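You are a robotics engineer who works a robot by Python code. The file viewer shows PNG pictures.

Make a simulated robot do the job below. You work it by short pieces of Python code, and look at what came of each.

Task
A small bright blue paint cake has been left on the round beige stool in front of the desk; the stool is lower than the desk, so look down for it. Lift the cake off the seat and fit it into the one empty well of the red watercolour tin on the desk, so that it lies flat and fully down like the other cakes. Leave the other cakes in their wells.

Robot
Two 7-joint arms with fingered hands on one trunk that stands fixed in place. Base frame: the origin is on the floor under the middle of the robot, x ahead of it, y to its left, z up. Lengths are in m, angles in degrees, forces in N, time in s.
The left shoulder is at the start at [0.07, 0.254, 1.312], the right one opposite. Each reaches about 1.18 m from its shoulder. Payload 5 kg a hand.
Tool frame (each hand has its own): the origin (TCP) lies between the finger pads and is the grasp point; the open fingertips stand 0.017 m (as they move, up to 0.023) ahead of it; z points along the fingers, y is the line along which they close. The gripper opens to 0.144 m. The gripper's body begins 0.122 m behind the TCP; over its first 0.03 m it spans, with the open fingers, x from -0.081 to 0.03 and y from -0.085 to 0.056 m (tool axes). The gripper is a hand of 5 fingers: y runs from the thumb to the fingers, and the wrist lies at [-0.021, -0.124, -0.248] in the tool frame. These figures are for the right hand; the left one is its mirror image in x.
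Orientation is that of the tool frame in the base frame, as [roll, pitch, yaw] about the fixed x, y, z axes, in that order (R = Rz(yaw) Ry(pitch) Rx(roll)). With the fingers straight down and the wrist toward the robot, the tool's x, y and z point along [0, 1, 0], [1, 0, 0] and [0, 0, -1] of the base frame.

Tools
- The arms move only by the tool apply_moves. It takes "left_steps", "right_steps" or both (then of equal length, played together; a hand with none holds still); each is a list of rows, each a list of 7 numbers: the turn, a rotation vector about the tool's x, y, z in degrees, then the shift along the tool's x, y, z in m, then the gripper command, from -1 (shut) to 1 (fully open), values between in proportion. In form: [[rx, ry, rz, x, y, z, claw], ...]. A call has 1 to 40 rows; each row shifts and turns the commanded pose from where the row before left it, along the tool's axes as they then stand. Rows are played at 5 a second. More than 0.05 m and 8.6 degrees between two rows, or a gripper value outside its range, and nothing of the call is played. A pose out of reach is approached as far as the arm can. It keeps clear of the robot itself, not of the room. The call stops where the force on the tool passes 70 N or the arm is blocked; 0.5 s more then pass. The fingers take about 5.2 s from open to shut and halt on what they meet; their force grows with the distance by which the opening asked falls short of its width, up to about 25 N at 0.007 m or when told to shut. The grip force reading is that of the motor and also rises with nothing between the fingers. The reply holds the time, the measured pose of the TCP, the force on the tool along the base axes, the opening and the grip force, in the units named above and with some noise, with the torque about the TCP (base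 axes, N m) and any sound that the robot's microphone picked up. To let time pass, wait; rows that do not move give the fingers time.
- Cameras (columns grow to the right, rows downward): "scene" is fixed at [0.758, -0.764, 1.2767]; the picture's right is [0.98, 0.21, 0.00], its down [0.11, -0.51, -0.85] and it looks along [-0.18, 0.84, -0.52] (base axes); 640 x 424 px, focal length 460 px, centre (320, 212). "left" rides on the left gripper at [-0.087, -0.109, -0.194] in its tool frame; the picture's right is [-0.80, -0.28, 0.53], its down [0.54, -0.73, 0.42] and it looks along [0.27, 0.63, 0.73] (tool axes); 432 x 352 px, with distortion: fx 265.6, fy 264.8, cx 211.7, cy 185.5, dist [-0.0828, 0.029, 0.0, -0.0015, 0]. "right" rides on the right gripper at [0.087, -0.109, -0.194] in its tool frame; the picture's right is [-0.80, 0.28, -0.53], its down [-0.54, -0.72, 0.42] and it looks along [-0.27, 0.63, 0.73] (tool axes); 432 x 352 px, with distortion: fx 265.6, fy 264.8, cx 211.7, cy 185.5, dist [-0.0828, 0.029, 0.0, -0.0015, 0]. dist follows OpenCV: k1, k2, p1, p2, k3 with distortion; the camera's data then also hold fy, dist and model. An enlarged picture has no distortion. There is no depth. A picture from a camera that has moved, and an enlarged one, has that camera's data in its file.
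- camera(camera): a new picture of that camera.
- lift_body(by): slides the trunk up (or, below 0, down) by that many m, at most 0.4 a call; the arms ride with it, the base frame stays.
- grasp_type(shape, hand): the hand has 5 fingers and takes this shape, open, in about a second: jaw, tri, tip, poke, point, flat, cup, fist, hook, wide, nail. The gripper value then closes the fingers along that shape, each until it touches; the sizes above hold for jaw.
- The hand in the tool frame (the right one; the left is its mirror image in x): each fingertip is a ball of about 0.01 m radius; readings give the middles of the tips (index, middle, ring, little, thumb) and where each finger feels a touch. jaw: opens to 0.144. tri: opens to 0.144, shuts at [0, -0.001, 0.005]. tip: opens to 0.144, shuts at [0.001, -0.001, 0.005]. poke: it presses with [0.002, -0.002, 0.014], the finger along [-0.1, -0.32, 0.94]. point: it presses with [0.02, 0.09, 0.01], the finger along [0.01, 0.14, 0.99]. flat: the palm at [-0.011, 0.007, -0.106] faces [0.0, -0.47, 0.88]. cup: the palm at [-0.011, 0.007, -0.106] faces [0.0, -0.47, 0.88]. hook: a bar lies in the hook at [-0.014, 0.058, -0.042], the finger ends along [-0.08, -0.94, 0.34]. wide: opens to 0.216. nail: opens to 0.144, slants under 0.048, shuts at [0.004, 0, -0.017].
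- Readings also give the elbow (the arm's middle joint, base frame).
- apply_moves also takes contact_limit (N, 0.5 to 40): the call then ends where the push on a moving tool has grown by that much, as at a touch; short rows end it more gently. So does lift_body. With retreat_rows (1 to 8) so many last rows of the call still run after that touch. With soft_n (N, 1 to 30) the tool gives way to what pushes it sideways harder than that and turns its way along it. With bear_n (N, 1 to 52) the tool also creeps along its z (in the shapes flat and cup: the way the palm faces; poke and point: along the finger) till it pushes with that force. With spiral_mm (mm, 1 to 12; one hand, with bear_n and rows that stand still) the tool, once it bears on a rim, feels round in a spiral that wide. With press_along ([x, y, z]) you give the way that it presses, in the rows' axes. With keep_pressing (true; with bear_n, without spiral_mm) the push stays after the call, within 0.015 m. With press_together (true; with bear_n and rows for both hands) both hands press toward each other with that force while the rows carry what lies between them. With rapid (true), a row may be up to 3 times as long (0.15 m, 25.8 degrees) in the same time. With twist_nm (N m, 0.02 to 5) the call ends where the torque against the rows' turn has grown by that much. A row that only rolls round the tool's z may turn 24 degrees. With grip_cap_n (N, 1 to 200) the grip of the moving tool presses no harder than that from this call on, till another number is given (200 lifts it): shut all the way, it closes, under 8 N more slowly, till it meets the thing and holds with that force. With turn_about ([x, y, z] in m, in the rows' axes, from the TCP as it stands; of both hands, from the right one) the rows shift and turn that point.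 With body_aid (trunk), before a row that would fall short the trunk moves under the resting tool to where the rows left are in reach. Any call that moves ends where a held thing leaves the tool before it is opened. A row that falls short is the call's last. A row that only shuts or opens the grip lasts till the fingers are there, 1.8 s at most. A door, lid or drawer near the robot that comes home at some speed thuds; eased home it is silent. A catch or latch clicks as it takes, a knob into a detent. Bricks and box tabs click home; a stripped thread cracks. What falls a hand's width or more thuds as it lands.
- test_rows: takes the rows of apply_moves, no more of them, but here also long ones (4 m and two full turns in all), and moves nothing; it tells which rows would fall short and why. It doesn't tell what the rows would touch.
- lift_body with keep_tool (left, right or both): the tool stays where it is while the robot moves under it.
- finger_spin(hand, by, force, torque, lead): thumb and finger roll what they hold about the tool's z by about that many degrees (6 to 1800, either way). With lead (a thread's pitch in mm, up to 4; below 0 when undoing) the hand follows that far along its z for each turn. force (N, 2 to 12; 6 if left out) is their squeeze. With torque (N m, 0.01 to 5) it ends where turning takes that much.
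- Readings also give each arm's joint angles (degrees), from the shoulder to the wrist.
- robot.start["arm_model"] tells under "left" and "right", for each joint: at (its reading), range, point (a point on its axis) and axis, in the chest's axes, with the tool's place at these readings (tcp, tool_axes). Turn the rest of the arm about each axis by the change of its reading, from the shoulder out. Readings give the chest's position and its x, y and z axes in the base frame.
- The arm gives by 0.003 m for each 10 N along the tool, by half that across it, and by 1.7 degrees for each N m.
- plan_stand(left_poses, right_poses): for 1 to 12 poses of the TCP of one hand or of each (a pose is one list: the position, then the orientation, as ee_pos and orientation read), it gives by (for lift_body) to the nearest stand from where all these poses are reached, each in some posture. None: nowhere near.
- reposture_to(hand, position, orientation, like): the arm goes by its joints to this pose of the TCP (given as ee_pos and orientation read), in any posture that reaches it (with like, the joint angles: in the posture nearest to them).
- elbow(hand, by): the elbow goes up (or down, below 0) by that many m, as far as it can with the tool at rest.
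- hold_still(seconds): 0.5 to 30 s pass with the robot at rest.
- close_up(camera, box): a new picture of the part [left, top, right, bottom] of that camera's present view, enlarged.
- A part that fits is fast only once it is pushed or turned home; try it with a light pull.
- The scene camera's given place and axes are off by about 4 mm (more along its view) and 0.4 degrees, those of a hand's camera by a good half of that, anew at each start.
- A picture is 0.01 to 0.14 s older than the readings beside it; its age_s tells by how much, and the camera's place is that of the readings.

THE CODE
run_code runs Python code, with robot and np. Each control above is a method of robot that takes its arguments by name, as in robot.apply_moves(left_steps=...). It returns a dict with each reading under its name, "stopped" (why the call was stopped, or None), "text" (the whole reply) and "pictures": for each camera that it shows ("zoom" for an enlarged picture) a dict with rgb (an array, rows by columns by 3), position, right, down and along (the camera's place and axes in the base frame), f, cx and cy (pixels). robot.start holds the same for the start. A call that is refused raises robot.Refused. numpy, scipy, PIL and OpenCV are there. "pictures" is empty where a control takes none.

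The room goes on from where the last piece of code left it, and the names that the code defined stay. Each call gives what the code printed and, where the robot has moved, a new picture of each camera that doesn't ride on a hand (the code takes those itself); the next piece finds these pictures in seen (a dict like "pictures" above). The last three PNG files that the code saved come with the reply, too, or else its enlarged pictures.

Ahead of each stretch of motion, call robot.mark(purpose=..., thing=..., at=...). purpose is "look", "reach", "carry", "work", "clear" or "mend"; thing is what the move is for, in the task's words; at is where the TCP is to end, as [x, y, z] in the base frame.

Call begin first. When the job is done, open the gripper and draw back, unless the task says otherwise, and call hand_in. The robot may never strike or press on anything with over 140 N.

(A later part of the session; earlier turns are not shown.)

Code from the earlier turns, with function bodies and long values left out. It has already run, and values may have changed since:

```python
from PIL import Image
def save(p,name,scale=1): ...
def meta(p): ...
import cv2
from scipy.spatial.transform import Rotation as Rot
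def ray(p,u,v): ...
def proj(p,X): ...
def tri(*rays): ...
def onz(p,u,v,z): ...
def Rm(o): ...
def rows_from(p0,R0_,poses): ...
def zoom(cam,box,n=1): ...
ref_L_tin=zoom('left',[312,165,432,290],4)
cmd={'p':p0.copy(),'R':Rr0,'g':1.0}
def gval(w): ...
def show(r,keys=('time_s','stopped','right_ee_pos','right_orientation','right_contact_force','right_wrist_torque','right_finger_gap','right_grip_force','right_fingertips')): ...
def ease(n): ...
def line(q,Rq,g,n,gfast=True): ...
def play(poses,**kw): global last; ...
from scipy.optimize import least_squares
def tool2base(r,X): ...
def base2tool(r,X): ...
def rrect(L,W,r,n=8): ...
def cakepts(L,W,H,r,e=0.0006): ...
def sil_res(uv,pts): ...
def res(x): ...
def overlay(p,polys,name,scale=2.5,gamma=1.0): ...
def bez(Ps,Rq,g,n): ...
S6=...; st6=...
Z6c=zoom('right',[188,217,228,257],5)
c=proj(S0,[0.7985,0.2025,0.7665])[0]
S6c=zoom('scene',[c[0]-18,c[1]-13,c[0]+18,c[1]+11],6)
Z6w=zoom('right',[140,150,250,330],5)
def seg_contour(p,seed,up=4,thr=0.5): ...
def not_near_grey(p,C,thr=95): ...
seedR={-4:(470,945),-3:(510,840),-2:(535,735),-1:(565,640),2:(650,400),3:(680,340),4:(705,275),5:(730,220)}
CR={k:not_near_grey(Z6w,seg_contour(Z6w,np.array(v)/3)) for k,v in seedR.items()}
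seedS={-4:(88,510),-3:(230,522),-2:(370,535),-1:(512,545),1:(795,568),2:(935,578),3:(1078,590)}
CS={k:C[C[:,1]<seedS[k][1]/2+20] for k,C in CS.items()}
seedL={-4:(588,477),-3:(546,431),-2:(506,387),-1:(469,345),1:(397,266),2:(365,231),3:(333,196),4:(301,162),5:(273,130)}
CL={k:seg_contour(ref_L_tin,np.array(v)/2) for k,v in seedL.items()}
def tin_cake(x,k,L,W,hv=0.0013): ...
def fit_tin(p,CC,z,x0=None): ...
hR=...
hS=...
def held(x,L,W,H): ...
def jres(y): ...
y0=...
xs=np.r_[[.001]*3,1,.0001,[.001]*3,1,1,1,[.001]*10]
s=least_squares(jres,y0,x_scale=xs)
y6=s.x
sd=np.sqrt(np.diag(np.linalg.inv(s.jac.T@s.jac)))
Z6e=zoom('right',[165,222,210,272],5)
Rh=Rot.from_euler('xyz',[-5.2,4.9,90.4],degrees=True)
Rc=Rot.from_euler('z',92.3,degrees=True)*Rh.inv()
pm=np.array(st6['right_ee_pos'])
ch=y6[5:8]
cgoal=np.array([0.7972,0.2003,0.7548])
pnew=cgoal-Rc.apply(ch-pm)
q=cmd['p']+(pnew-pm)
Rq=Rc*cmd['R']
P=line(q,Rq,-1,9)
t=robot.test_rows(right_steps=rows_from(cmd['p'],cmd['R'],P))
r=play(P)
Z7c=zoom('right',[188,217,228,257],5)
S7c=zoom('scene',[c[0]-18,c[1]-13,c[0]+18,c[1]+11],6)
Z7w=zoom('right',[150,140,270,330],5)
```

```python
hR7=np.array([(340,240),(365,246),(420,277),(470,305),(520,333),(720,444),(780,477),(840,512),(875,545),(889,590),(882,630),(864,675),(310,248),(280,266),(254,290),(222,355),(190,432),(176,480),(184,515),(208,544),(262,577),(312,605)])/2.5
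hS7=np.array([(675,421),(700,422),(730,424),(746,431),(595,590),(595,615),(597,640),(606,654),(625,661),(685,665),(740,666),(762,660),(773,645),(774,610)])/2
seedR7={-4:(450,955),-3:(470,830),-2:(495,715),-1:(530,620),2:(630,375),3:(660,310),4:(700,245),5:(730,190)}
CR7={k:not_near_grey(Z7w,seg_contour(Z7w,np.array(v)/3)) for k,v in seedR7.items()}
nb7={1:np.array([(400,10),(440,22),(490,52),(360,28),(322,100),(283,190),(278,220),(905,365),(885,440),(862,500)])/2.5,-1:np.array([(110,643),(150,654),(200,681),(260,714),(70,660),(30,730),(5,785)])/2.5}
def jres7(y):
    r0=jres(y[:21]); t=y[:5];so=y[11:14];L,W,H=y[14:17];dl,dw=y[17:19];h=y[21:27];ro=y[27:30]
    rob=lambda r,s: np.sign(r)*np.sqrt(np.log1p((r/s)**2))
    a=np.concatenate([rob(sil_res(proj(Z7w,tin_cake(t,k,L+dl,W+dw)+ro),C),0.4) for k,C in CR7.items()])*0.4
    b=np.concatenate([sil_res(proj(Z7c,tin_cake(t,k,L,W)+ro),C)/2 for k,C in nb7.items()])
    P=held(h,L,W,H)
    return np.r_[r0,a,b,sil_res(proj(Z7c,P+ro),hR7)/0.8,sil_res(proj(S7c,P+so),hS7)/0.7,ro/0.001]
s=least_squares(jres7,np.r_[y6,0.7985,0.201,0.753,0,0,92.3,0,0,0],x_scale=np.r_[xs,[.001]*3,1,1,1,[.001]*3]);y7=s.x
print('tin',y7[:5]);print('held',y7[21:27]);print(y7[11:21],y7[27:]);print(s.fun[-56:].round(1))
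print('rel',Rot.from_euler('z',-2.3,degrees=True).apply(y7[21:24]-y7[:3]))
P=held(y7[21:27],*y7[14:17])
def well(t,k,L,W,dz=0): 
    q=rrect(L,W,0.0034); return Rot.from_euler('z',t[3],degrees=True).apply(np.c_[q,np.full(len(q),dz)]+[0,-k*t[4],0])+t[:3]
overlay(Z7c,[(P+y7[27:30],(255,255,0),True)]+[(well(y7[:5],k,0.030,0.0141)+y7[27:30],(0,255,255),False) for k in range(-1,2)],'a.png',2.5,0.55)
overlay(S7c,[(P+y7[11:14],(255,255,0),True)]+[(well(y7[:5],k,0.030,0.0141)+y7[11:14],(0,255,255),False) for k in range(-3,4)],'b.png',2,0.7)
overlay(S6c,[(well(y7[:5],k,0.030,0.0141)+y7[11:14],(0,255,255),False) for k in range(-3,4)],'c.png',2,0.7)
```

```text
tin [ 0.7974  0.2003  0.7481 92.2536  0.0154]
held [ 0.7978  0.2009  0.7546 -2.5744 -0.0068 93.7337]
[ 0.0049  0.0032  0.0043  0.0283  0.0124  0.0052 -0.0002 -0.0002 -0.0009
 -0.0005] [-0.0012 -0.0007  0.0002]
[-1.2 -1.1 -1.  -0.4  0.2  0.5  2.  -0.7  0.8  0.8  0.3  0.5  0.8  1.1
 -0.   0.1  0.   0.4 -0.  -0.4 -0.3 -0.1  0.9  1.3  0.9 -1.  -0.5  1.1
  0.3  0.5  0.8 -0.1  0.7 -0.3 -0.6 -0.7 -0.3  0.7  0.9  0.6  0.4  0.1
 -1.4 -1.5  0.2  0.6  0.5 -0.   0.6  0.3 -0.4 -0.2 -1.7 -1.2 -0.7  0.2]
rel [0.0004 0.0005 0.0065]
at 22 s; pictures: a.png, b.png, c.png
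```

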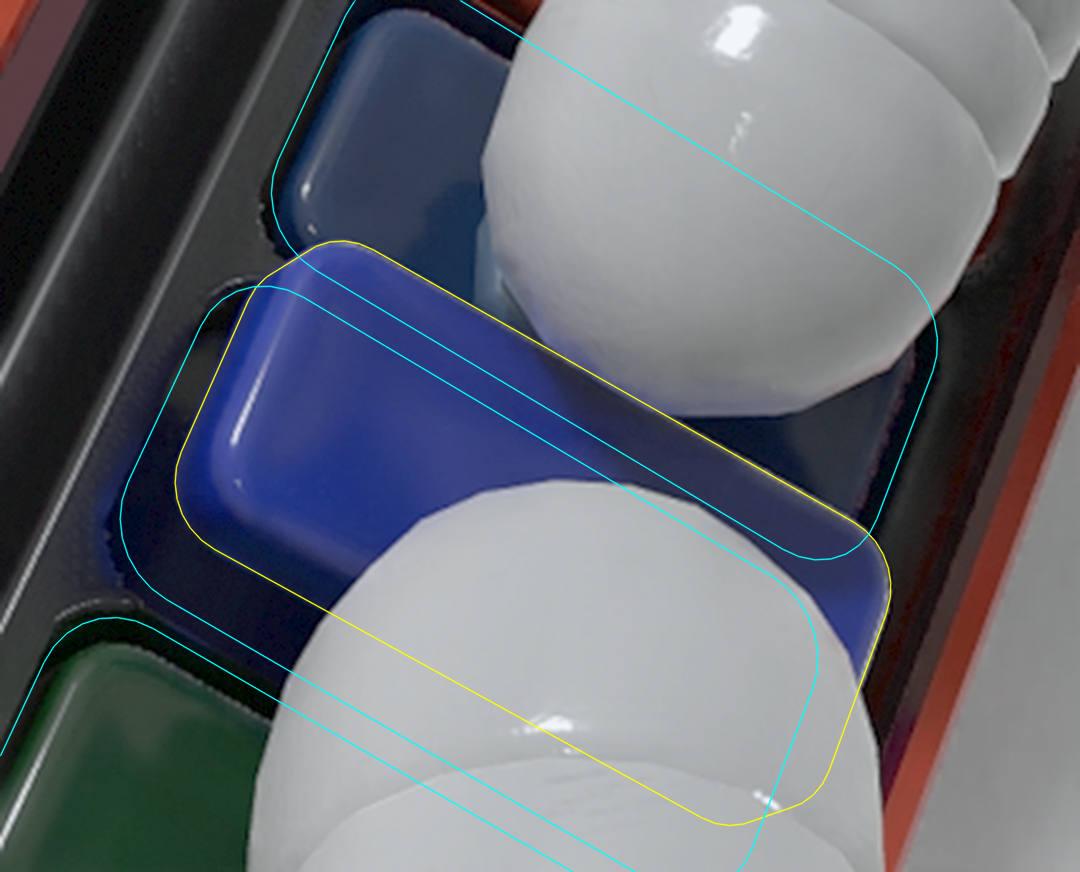

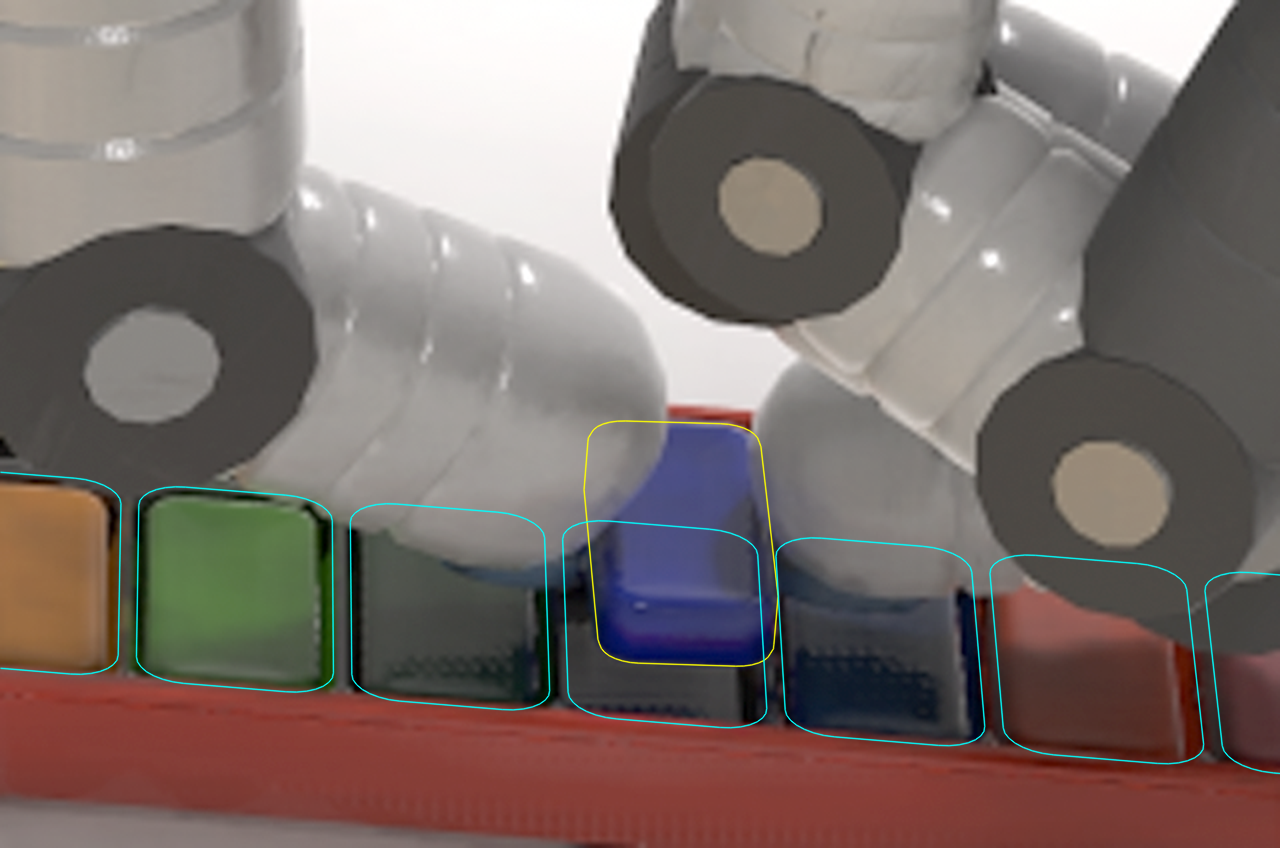

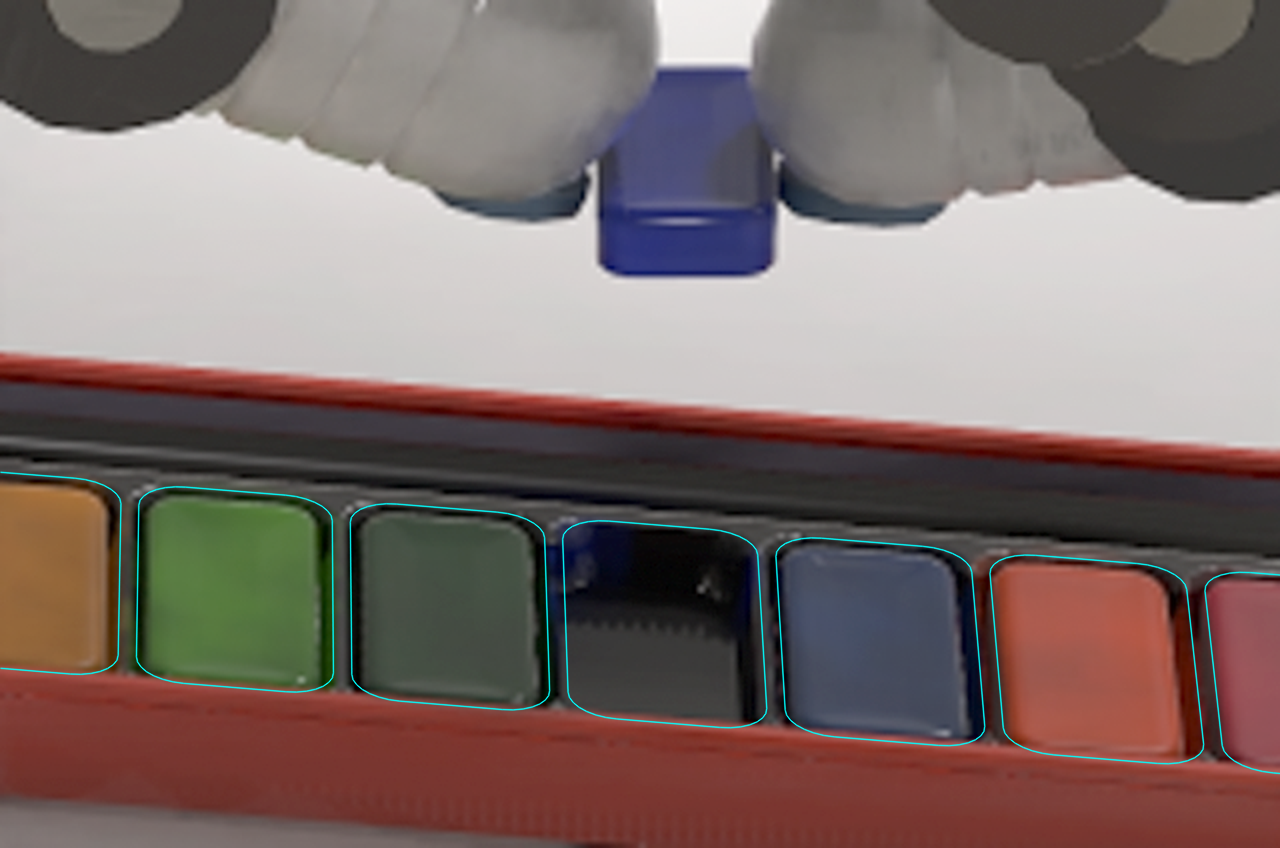

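```python
q=cmd['p']+[-0.0008,-0.0002,-0.003]; Rq=Rot.from_euler('z',-1.3,degrees=True)*cmd['R']
robot.mark(purpose='carry',thing='blue paint cake',at=[float(v) for v in q])
r=play(line(q,Rq,-1,3),contact_limit=3); st8=r
Z8c=zoom('right',[188,217,228,257],5); overlay(Z8c,[],'a.png',2.5,0.6)
S8c=zoom('scene',[c[0]-18,c[1]-13,c[0]+18,c[1]+11],6); overlay(S8c,[],'b.png',2,0.7)
```

```text
time_s: 23.4
right_ee_pos: [0.797, 0.1995, 0.7442]
right_orientation: [-175.1, -5.0, 92.6]
right_contact_force: [0.4, 0.0, 0.0]
right_wrist_torque: [-0.03, 0.01, -0.02]
right_finger_gap: 0.0052
right_grip_force: 5.1
right_shape: nail
right_fingertips: [[0.0053, 0.0122, -0.0167], [-0.0115, -0.0042, -0.0805], [-0.0349, -0.0069, -0.091], [-0.053, -0.0089, -0.0983], [0.0046, -0.016, -0.0173]]
right_touch: [[-0.001, 0.0042, -0.0074], -, -, -, [-0.0015, -0.0082, -0.0057]]
right_joint angles: [53.8, -1.0, -73.1, 63.9, 23.9, -67.5, 64.9]
right_elbow: [0.4551, -0.2138, 1.0421]
right joints allow a turn about the tool's z of: [50.0, -90.0]
at 23 s; pictures: scene, a.png, b.png
```

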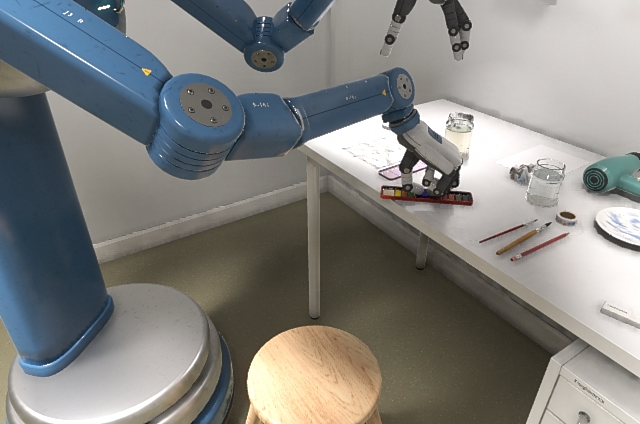

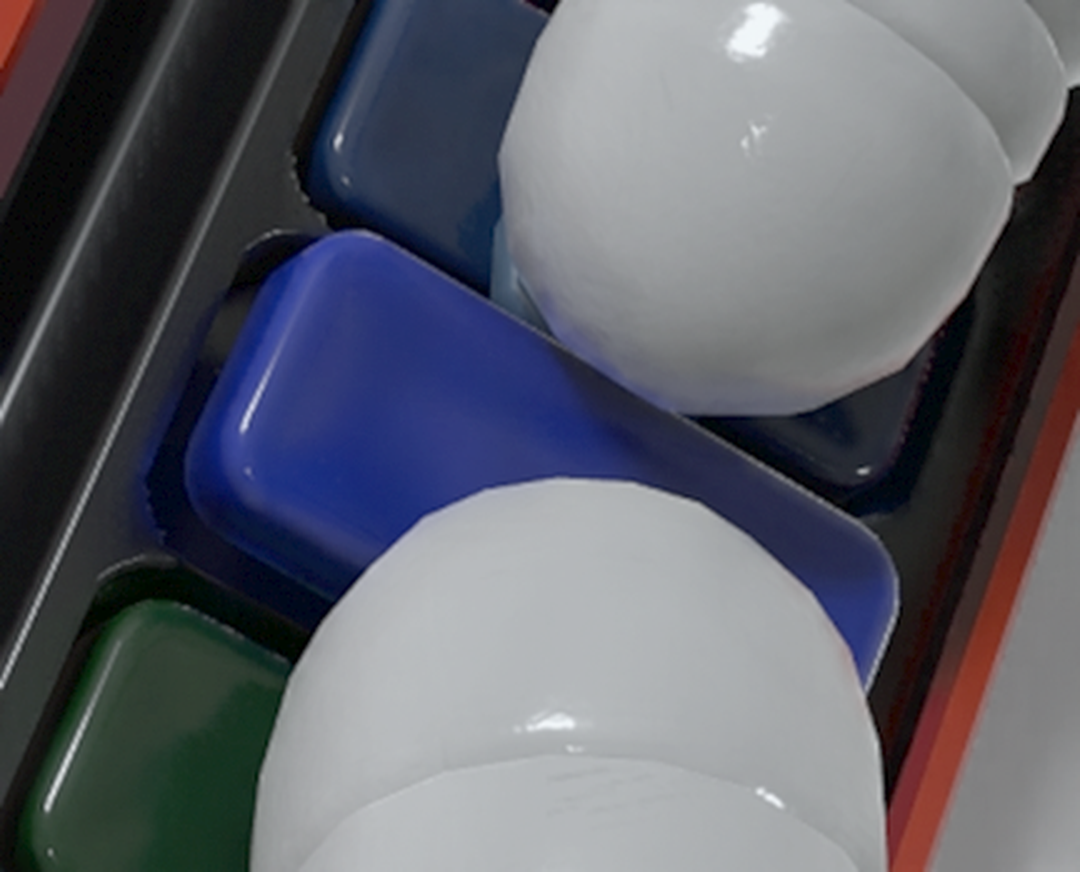

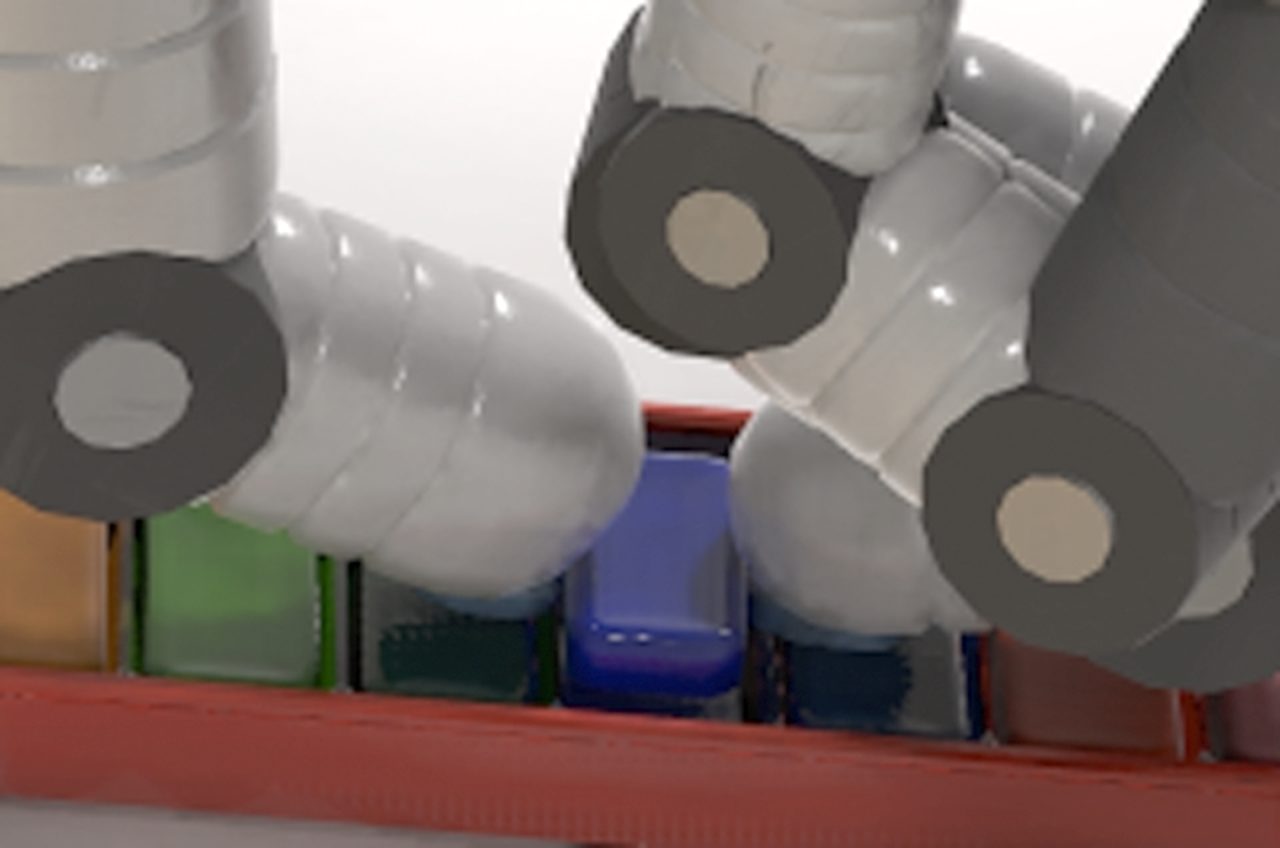

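```python
pp=cmd['p'].copy()
P=[(pp+[0.0004,0,-dz],cmd['R'],-1) for dz in [0.0007,0.0015,0.0023,0.0031,0.0039,0.0047]]
robot.mark(purpose='carry',thing='blue paint cake',at=[float(v) for v in P[-1][0]])
r=play(P,contact_limit=2); st9=r
Z9c=zoom('right',[188,217,228,257],5); overlay(Z9c,[],'a.png',2.5,0.6)
S9c=zoom('scene',[c[0]-18,c[1]-13,c[0]+18,c[1]+11],6); overlay(S9c,[],'b.png',2,0.7)
```

```text
time_s: 25.1
right_ee_pos: [0.7986, 0.1987, 0.7422]
right_orientation: [-175.1, -4.8, 92.7]
right_contact_force: [-0.4, -1.4, 0.4]
right_wrist_torque: [-0.01, -0.01, 0.01]
right_finger_gap: 0.0056
right_grip_force: 5.2
right_shape: nail
right_fingertips: [[0.0053, 0.0122, -0.0167], [-0.0115, -0.0042, -0.0805], [-0.0349, -0.0069, -0.091], [-0.053, -0.0089, -0.0983], [0.0046, -0.016, -0.0173]]
right_touch: [[-0.0006, 0.005, -0.0077], -, -, -, [-0.0007, -0.0078, -0.0058]]
right_joint angles: [53.8, -1.1, -73.0, 63.5, 23.9, -67.2, 64.7]
right_elbow: [0.455, -0.213, 1.0432]
right joints allow a turn about the tool's z of: [50.0, -90.0]
stopped in row 6 (right hand): the force on the tool changed by as much as was asked; the commanded pose now lies on the row's line, as far along as the tool got
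at 25 s; pictures: scene, a.png, b.png
```

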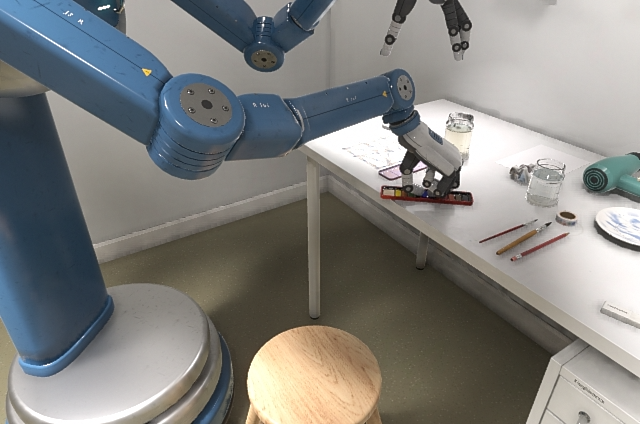

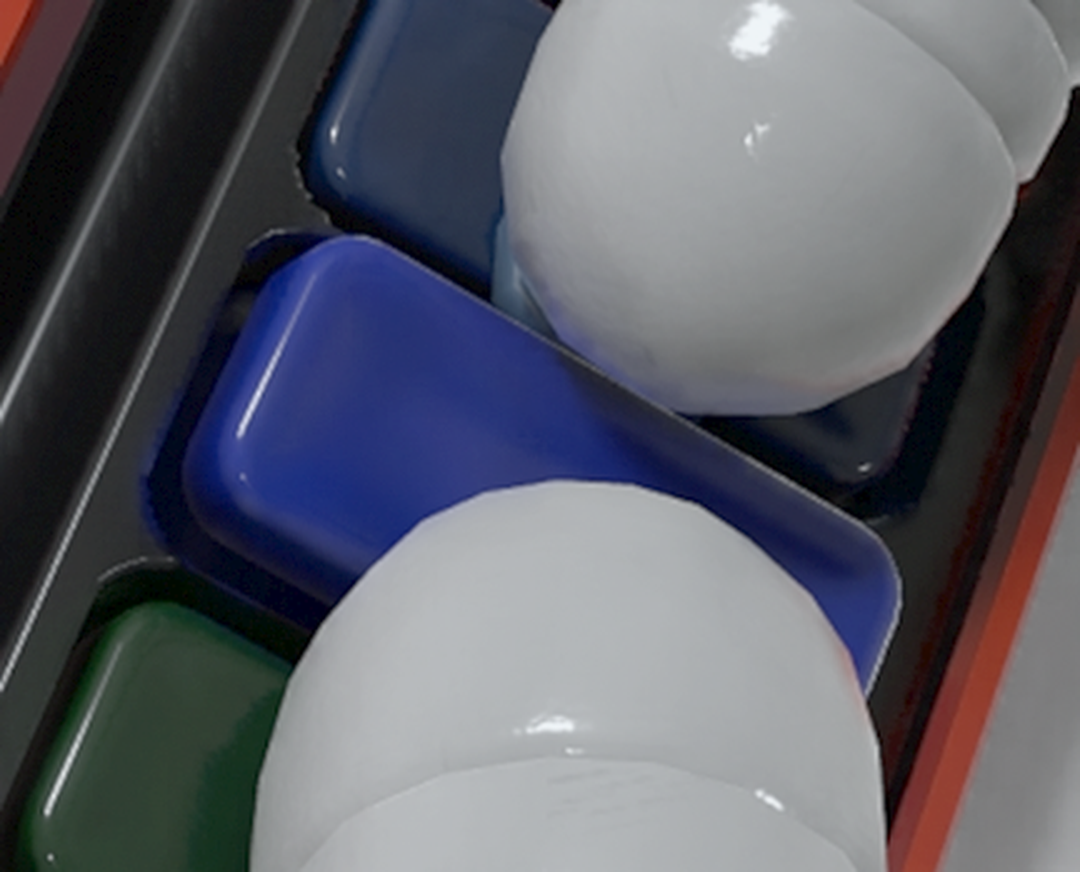

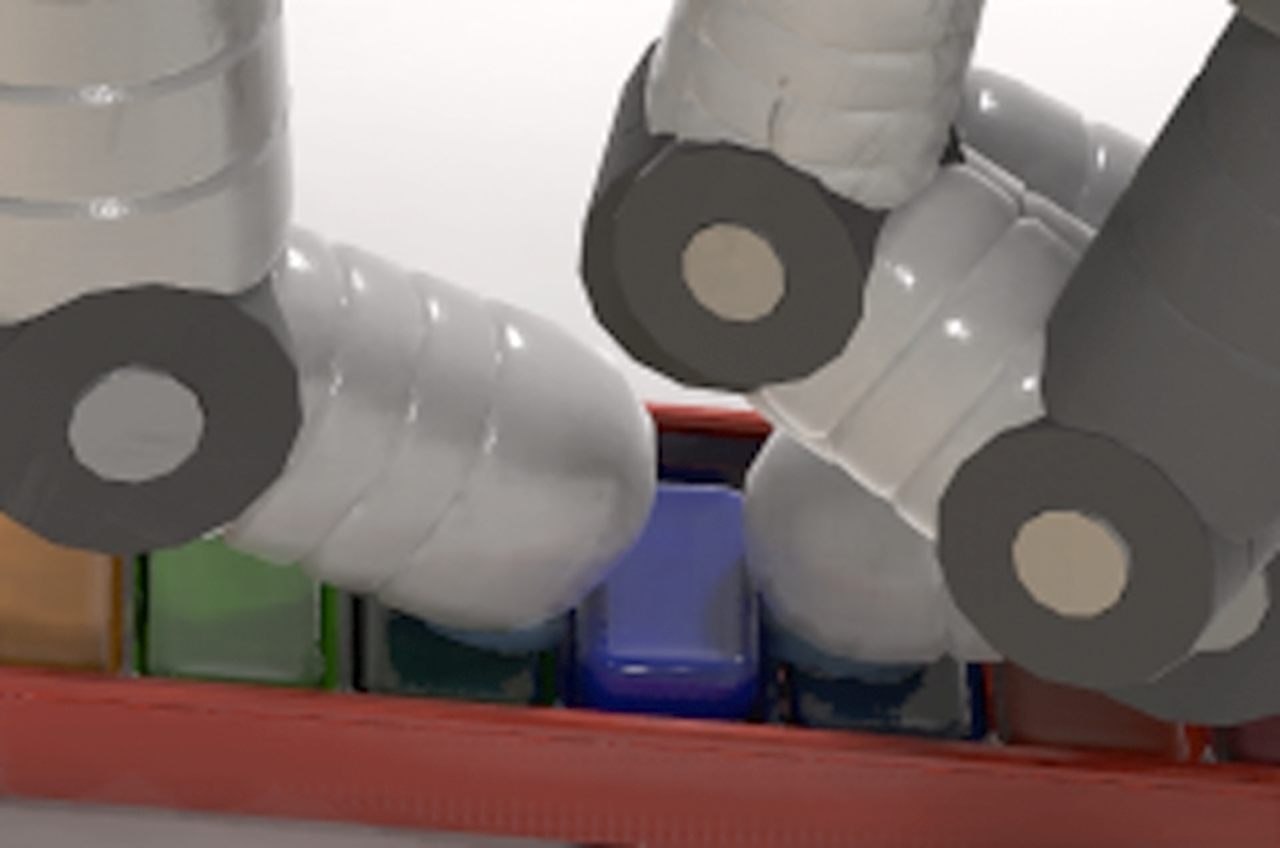

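```python
hR9=np.array([(355,235),(380,242),(430,271),(480,300),(530,331),(730,447),(790,482),(850,517),(888,553),(902,597),(893,637),(875,685),(325,242),(295,259),(267,283),(232,350),(198,428),(183,478),(190,512),(214,542),(266,574),(316,603)])/2.5
hS9=np.array([(665,484),(700,485),(735,490),(579,630),(579,660),(580,690),(757,650),(758,690)])/2
nb9={-1:np.array([(155,601),(190,611),(240,638),(285,664),(115,617),(72,692),(35,770),(20,830)])/2.5,1:np.array([(368,10),(335,80),(311,150),(318,190),(345,212),(930,355),(908,425),(885,470),(850,483)])/2.5}
Z9w=zoom('right',[150,140,270,330],5)
CR9={k:not_near_grey(Z9w,seg_contour(Z9w,(np.array(v)+[8,-8])/3)) for k,v in seedR7.items()}
def res9(z):
    y=y7;t=y[:5];so=y[11:14]+[0.0003,0,0];L,W,H=y[14:17];dl,dw=y[17:19];h=z[:6];ro=z[6:9]
    rob=lambda r,s: np.sign(r)*np.sqrt(np.log1p((r/s)**2))
    a=np.concatenate([rob(sil_res(proj(Z9w,tin_cake(t,k,L+dl,W+dw)+ro),C),0.4) for k,C in CR9.items()])*0.4
    b=np.concatenate([sil_res(proj(Z9c,tin_cake(t,k,L,W)+ro),C)/2 for k,C in nb9.items()])
    P=held(h,L,W,H)
    return np.r_[a,b,sil_res(proj(Z9c,P+ro),hR9)/0.8,sil_res(proj(S9c,P+so),hS9)/0.7,(ro-y7[27:30])/0.0006,(h[3:5]-[-2.5,0])/1.5]
s=least_squares(res9,np.r_[0.7975,0.2,0.750,0,0,92.3,y7[27:30]],x_scale=np.r_[[.001]*3,1,1,1,[.001]*3]);z9=s.x
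print(z9,s.fun[-50:].round(1));print('rel',Rot.from_euler('z',-2.3,degrees=True).apply(z9[:3]-y7[:3]))
P=held(z9[:6],*y7[14:17])
overlay(Z9c,[(P+z9[6:9],(255,255,0),True),(P[96:128]+z9[6:9],(255,0,255),False)]+[(well(y7[:5],k,0.0305,0.0141)+z9[6:9],(0,255,255),False) for k in range(-1,2)],'a.png',2.5,0.5)
```

```text
[ 0.7972  0.2     0.7501 -3.6795  1.381  91.2219 -0.0009  0.     -0.0012] [ 0.7  0.5 -0.3 -0.   0.5 -0.5  0.2  0.7  1.3  2.5  1.7 -0.7 -0.2 -0.3
 -0.3  1.1  1.2  1.   1.   0.2  0.3  0.2  0.2 -1.5 -0.1  0.9  1.4  0.2
  1.   0.2  0.8 -0.6 -0.7  0.1  1.   1.8  2.1  0.1  0.2 -0.7  0.   0.1
 -0.5 -1.   1.4  0.6  1.1 -2.3 -0.8  0.9]
rel [-0.0002 -0.0003  0.002 ]
at 25 s; pictures: a.png
```

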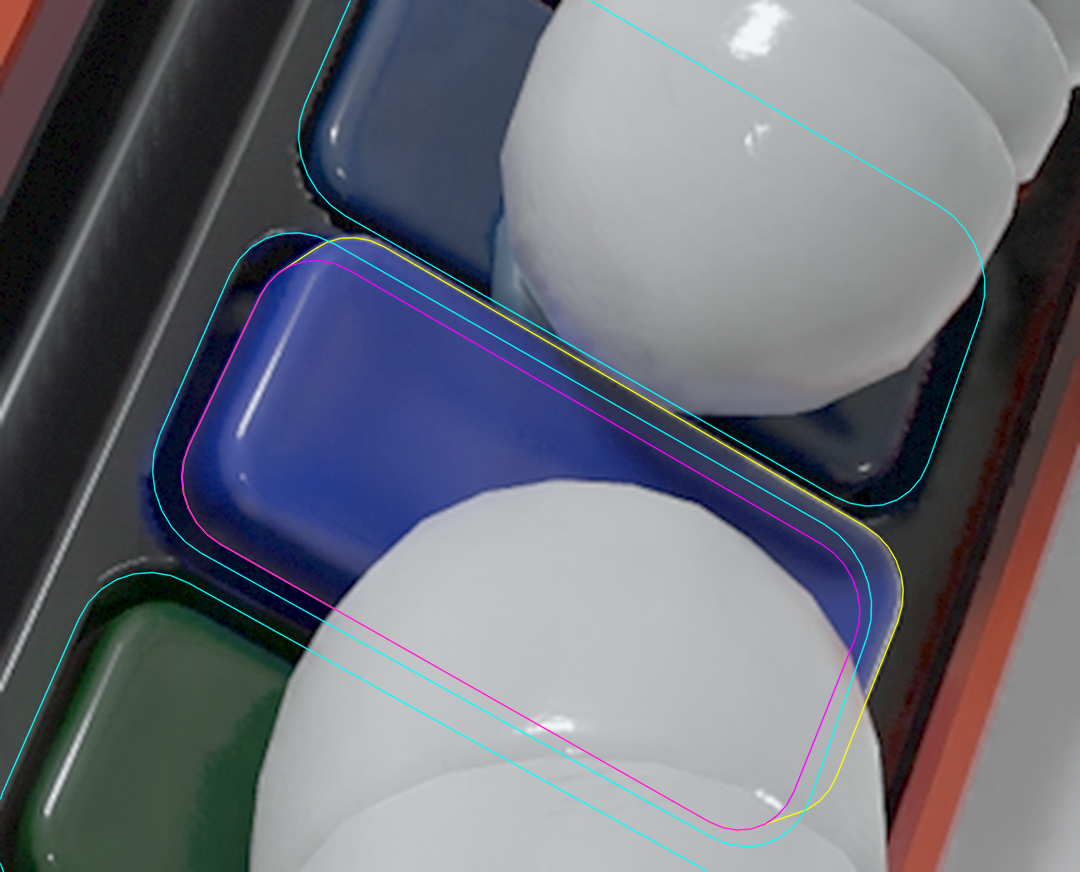

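```python
robot.mark(purpose='clear',thing='blue paint cake',at=[float(v) for v in cmd['p']])
r=play([(cmd['p'],cmd['R'],gval(0.013))]); st10=r
Z10c=zoom('right',[180,207,236,267],4); overlay(Z10c,[],'a.png',2.5,0.6)
S10c=zoom('scene',[c[0]-18,c[1]-13,c[0]+18,c[1]+11],5); overlay(S10c,[],'b.png',2,0.7)
```

```text
time_s: 26.5
right_ee_pos: [0.7987, 0.1988, 0.7425]
right_orientation: [-175.1, -4.8, 92.7]
right_contact_force: [-0.7, 0.4, 0.4]
right_mean force: [-0.13, -0.09, 0.36]
right_wrist_torque: [0.02, 0.02, 0.02]
right_finger_gap: 0.0142
right_grip_force: 0.1
right_shape: nail
right_fingertips: [[0.0046, 0.0173, -0.0163], [-0.0114, -0.0067, -0.0722], [-0.0347, -0.0092, -0.0832], [-0.0515, -0.0111, -0.092], [0.0026, -0.018, -0.0184]]
right_touch: [[0.0037, 0.018, -0.0074], -, -, -, -]
right_joint angles: [53.8, -1.1, -73.0, 63.5, 23.9, -67.2, 64.7]
right_elbow: [0.455, -0.213, 1.0432]
right joints allow a turn about the tool's z of: [50.0, -90.0]
at 27 s; pictures: scene, a.png, b.png
```

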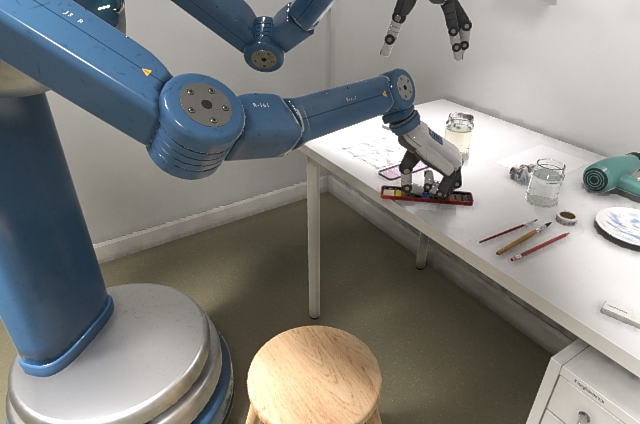

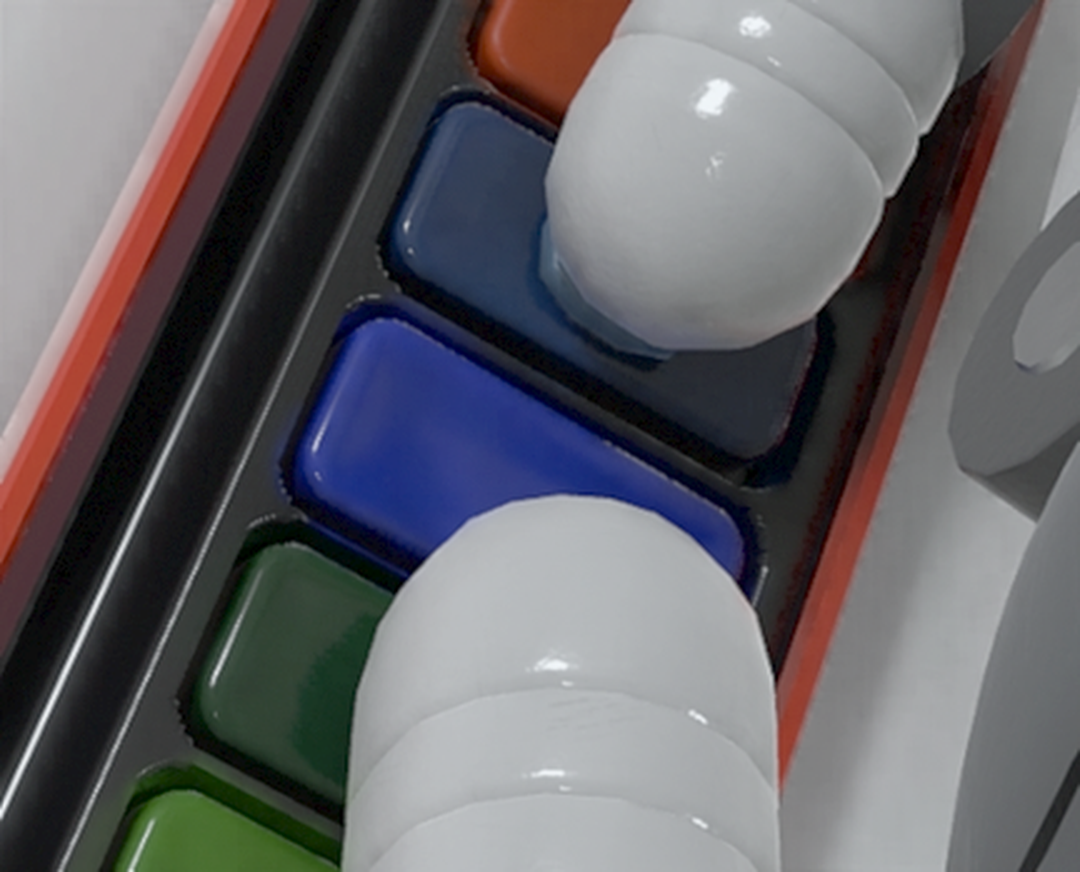

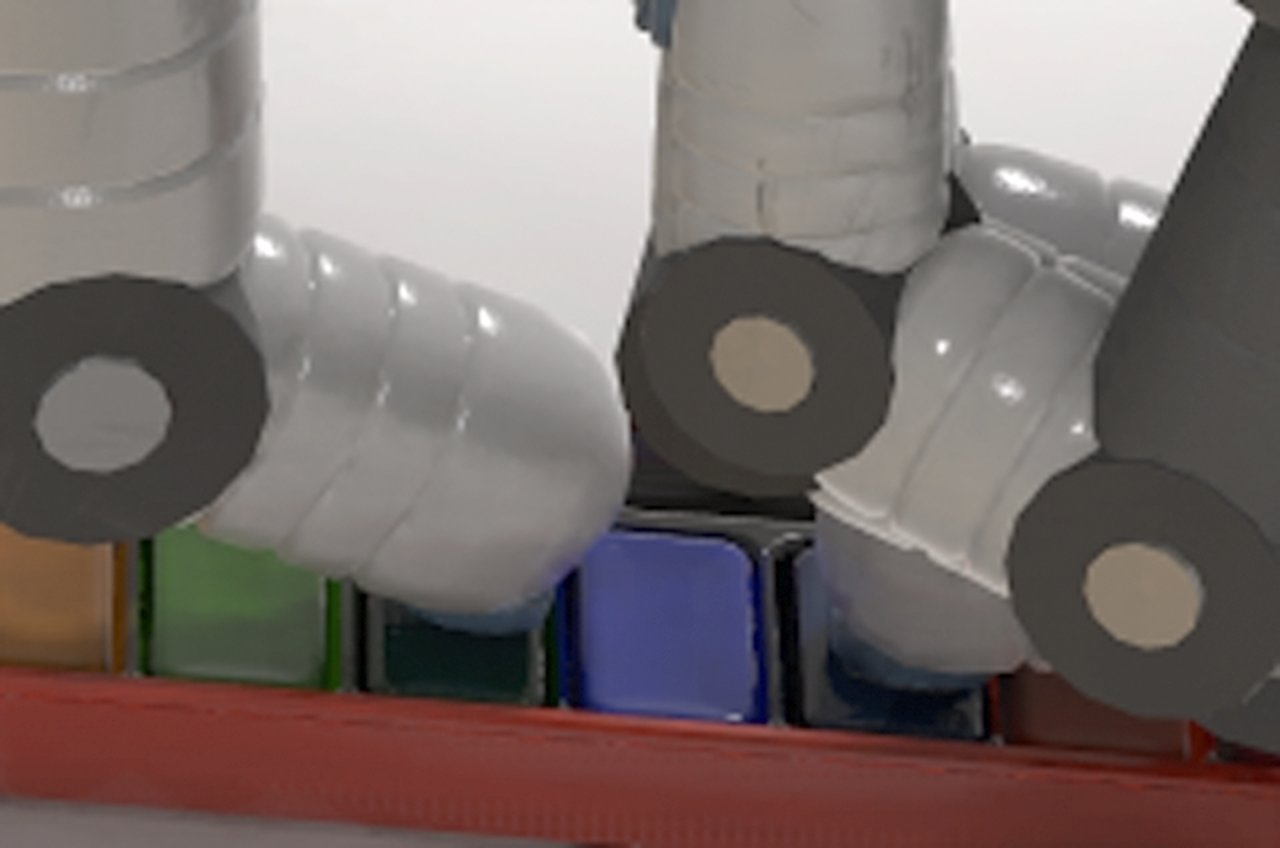

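```python
tgt=[0.77,0.04,0.90]
g0=cmd['g']
P=bez([cmd['p'],cmd['p']+[0,0,0.09],[0.79,0.15,0.88],tgt],Rm([180,0,92]),1,24)
P=[(p,R,(g0 if p[2]<cmd['p'][2]+0.008 else 1)) for p,R,g in P]
t=robot.test_rows(right_steps=rows_from(cmd['p'],cmd['R'],P)); print(t['text'])
robot.mark(purpose='clear',thing='blue paint cake',at=tgt)
r=play(P)
Sf=zoom('scene',[405,181,447,209],5); overlay(Sf,[],'a.png',2,0.8)
Lf=zoom('left',[312,165,432,290],4); Lw=zoom('left',[340,192,404,246],4)
Image.fromarray(np.hstack([ref_L_tin['rgb'],Lf['rgb']])).resize((1728,698),Image.LANCZOS).save('b.png')
overlay(Lw,[],'c.png',2.5,0.7)
```

```text
every row is in reach
right fingertips at the last pose, as now bent (base frame): [[0.787, 0.043, 0.915], [0.764, 0.026, 0.97], [0.763, 0.003, 0.981], [0.761, -0.014, 0.99], [0.752, 0.041, 0.917]]
time_s: 31.6
right_ee_pos: [0.7709, 0.0405, 0.8988]
right_orientation: [-179.6, 0.1, 92.2]
right_contact_force: [0.5, 0.4, 0.1]
right_wrist_torque: [-0.01, 0.0, 0.02]
right_finger_gap: 0.1375
right_grip_force: 0.1
right_shape: nail
right_fingertips: [[-0.0006, 0.0803, 0.0041], [-0.0134, -0.0041, -0.067], [-0.0354, -0.0095, -0.0786], [-0.052, -0.0119, -0.0883], [0.0003, -0.0822, 0.0034]]
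right_joint angles: [57.8, 19.0, -68.7, 96.8, 26.8, -85.9, 64.4]
right_elbow: [0.4632, -0.3729, 1.0794]
right joints allow a turn about the tool's z of: [120.0, -210.0]
at 33 s; pictures: scene, a.png, b.png, c.png
```

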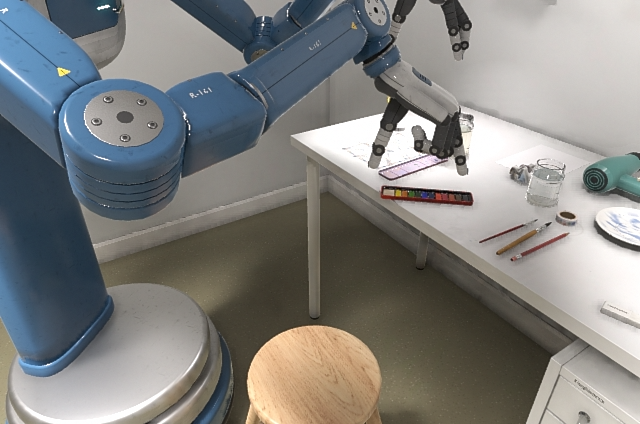

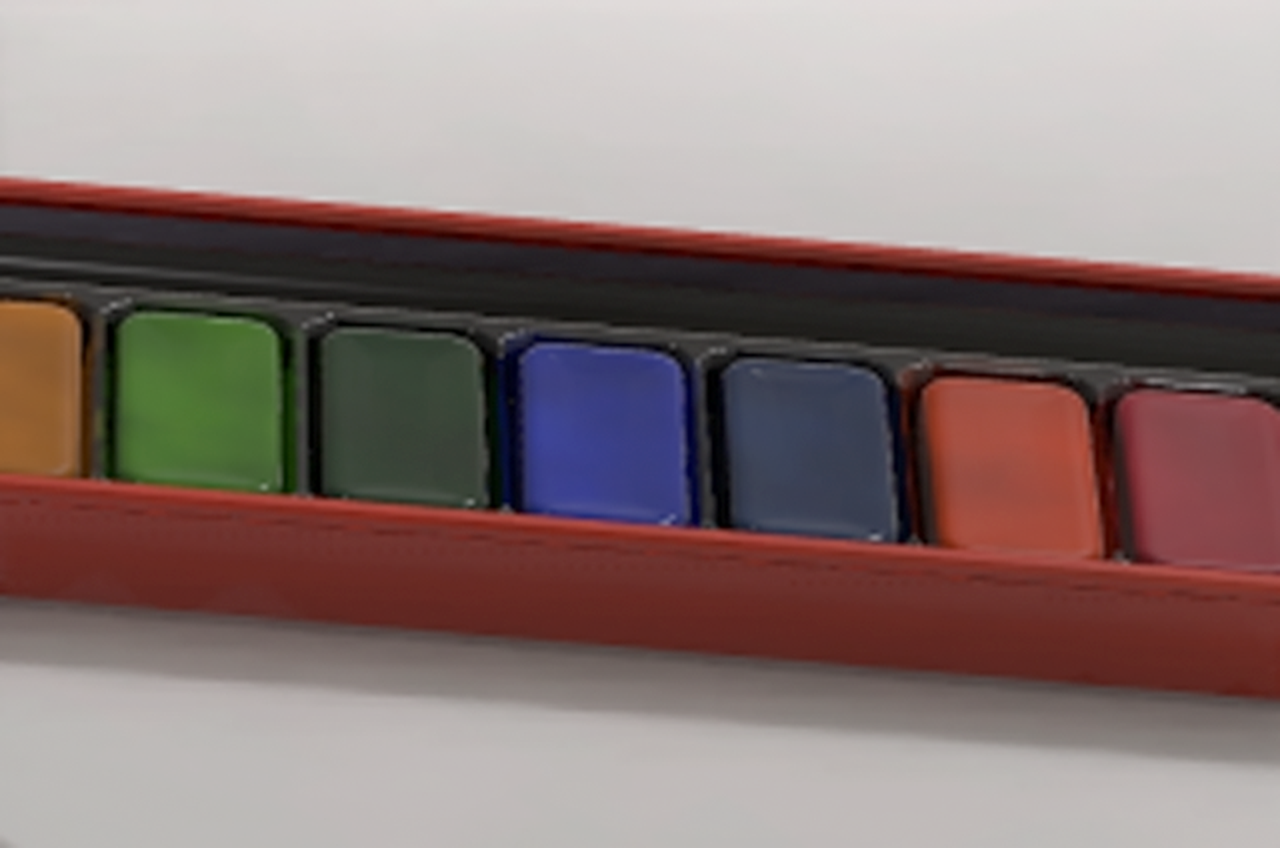

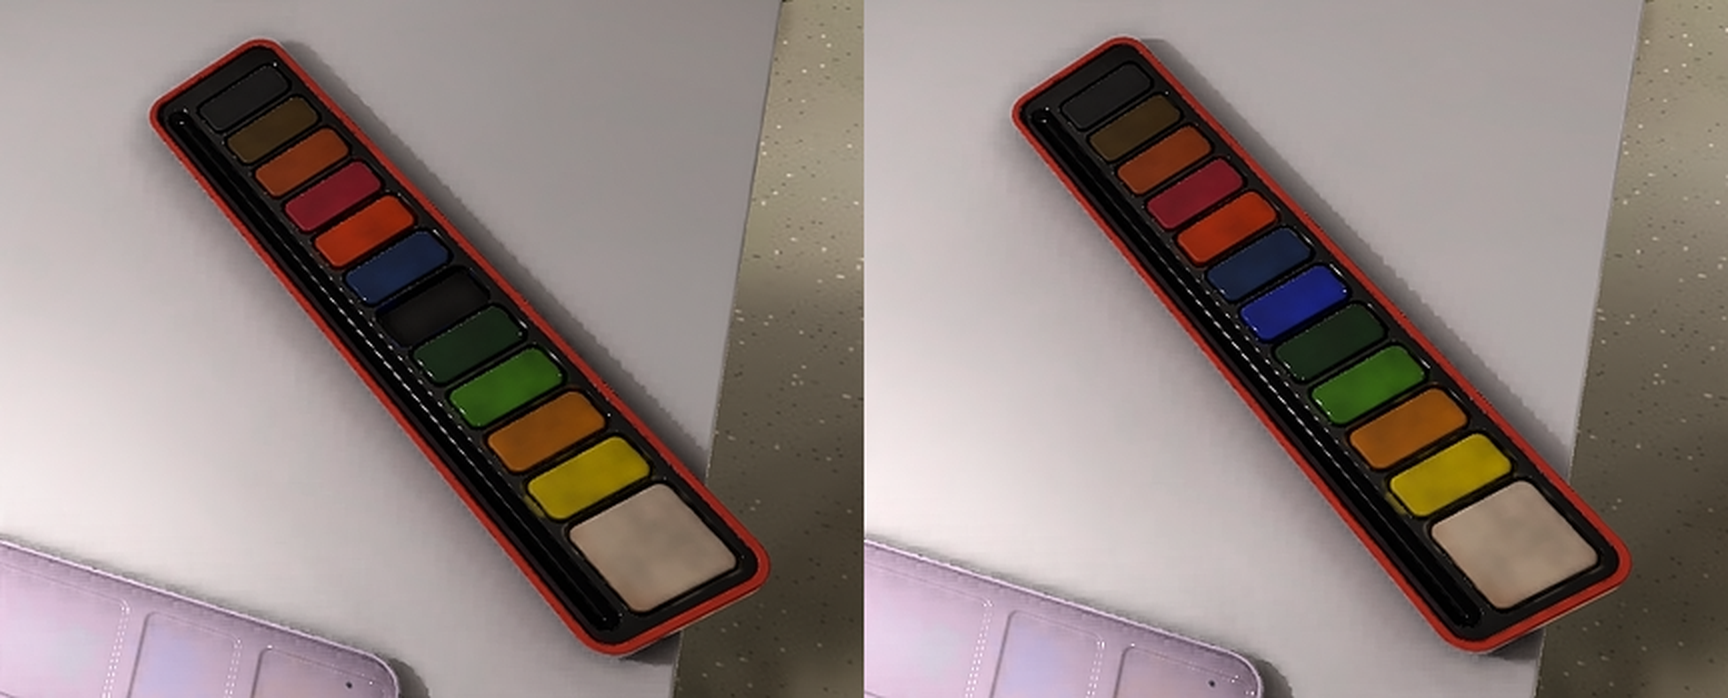

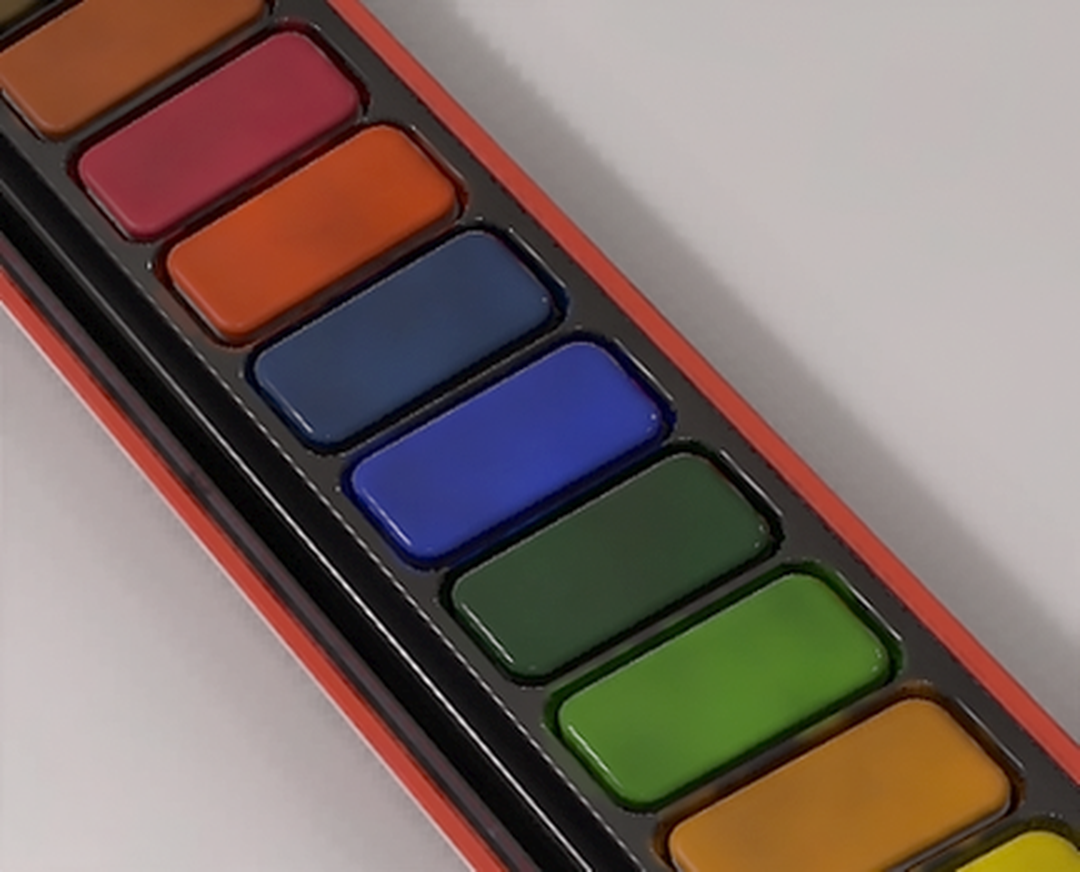

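Request:
hand_in()

```text
Handed in.
```

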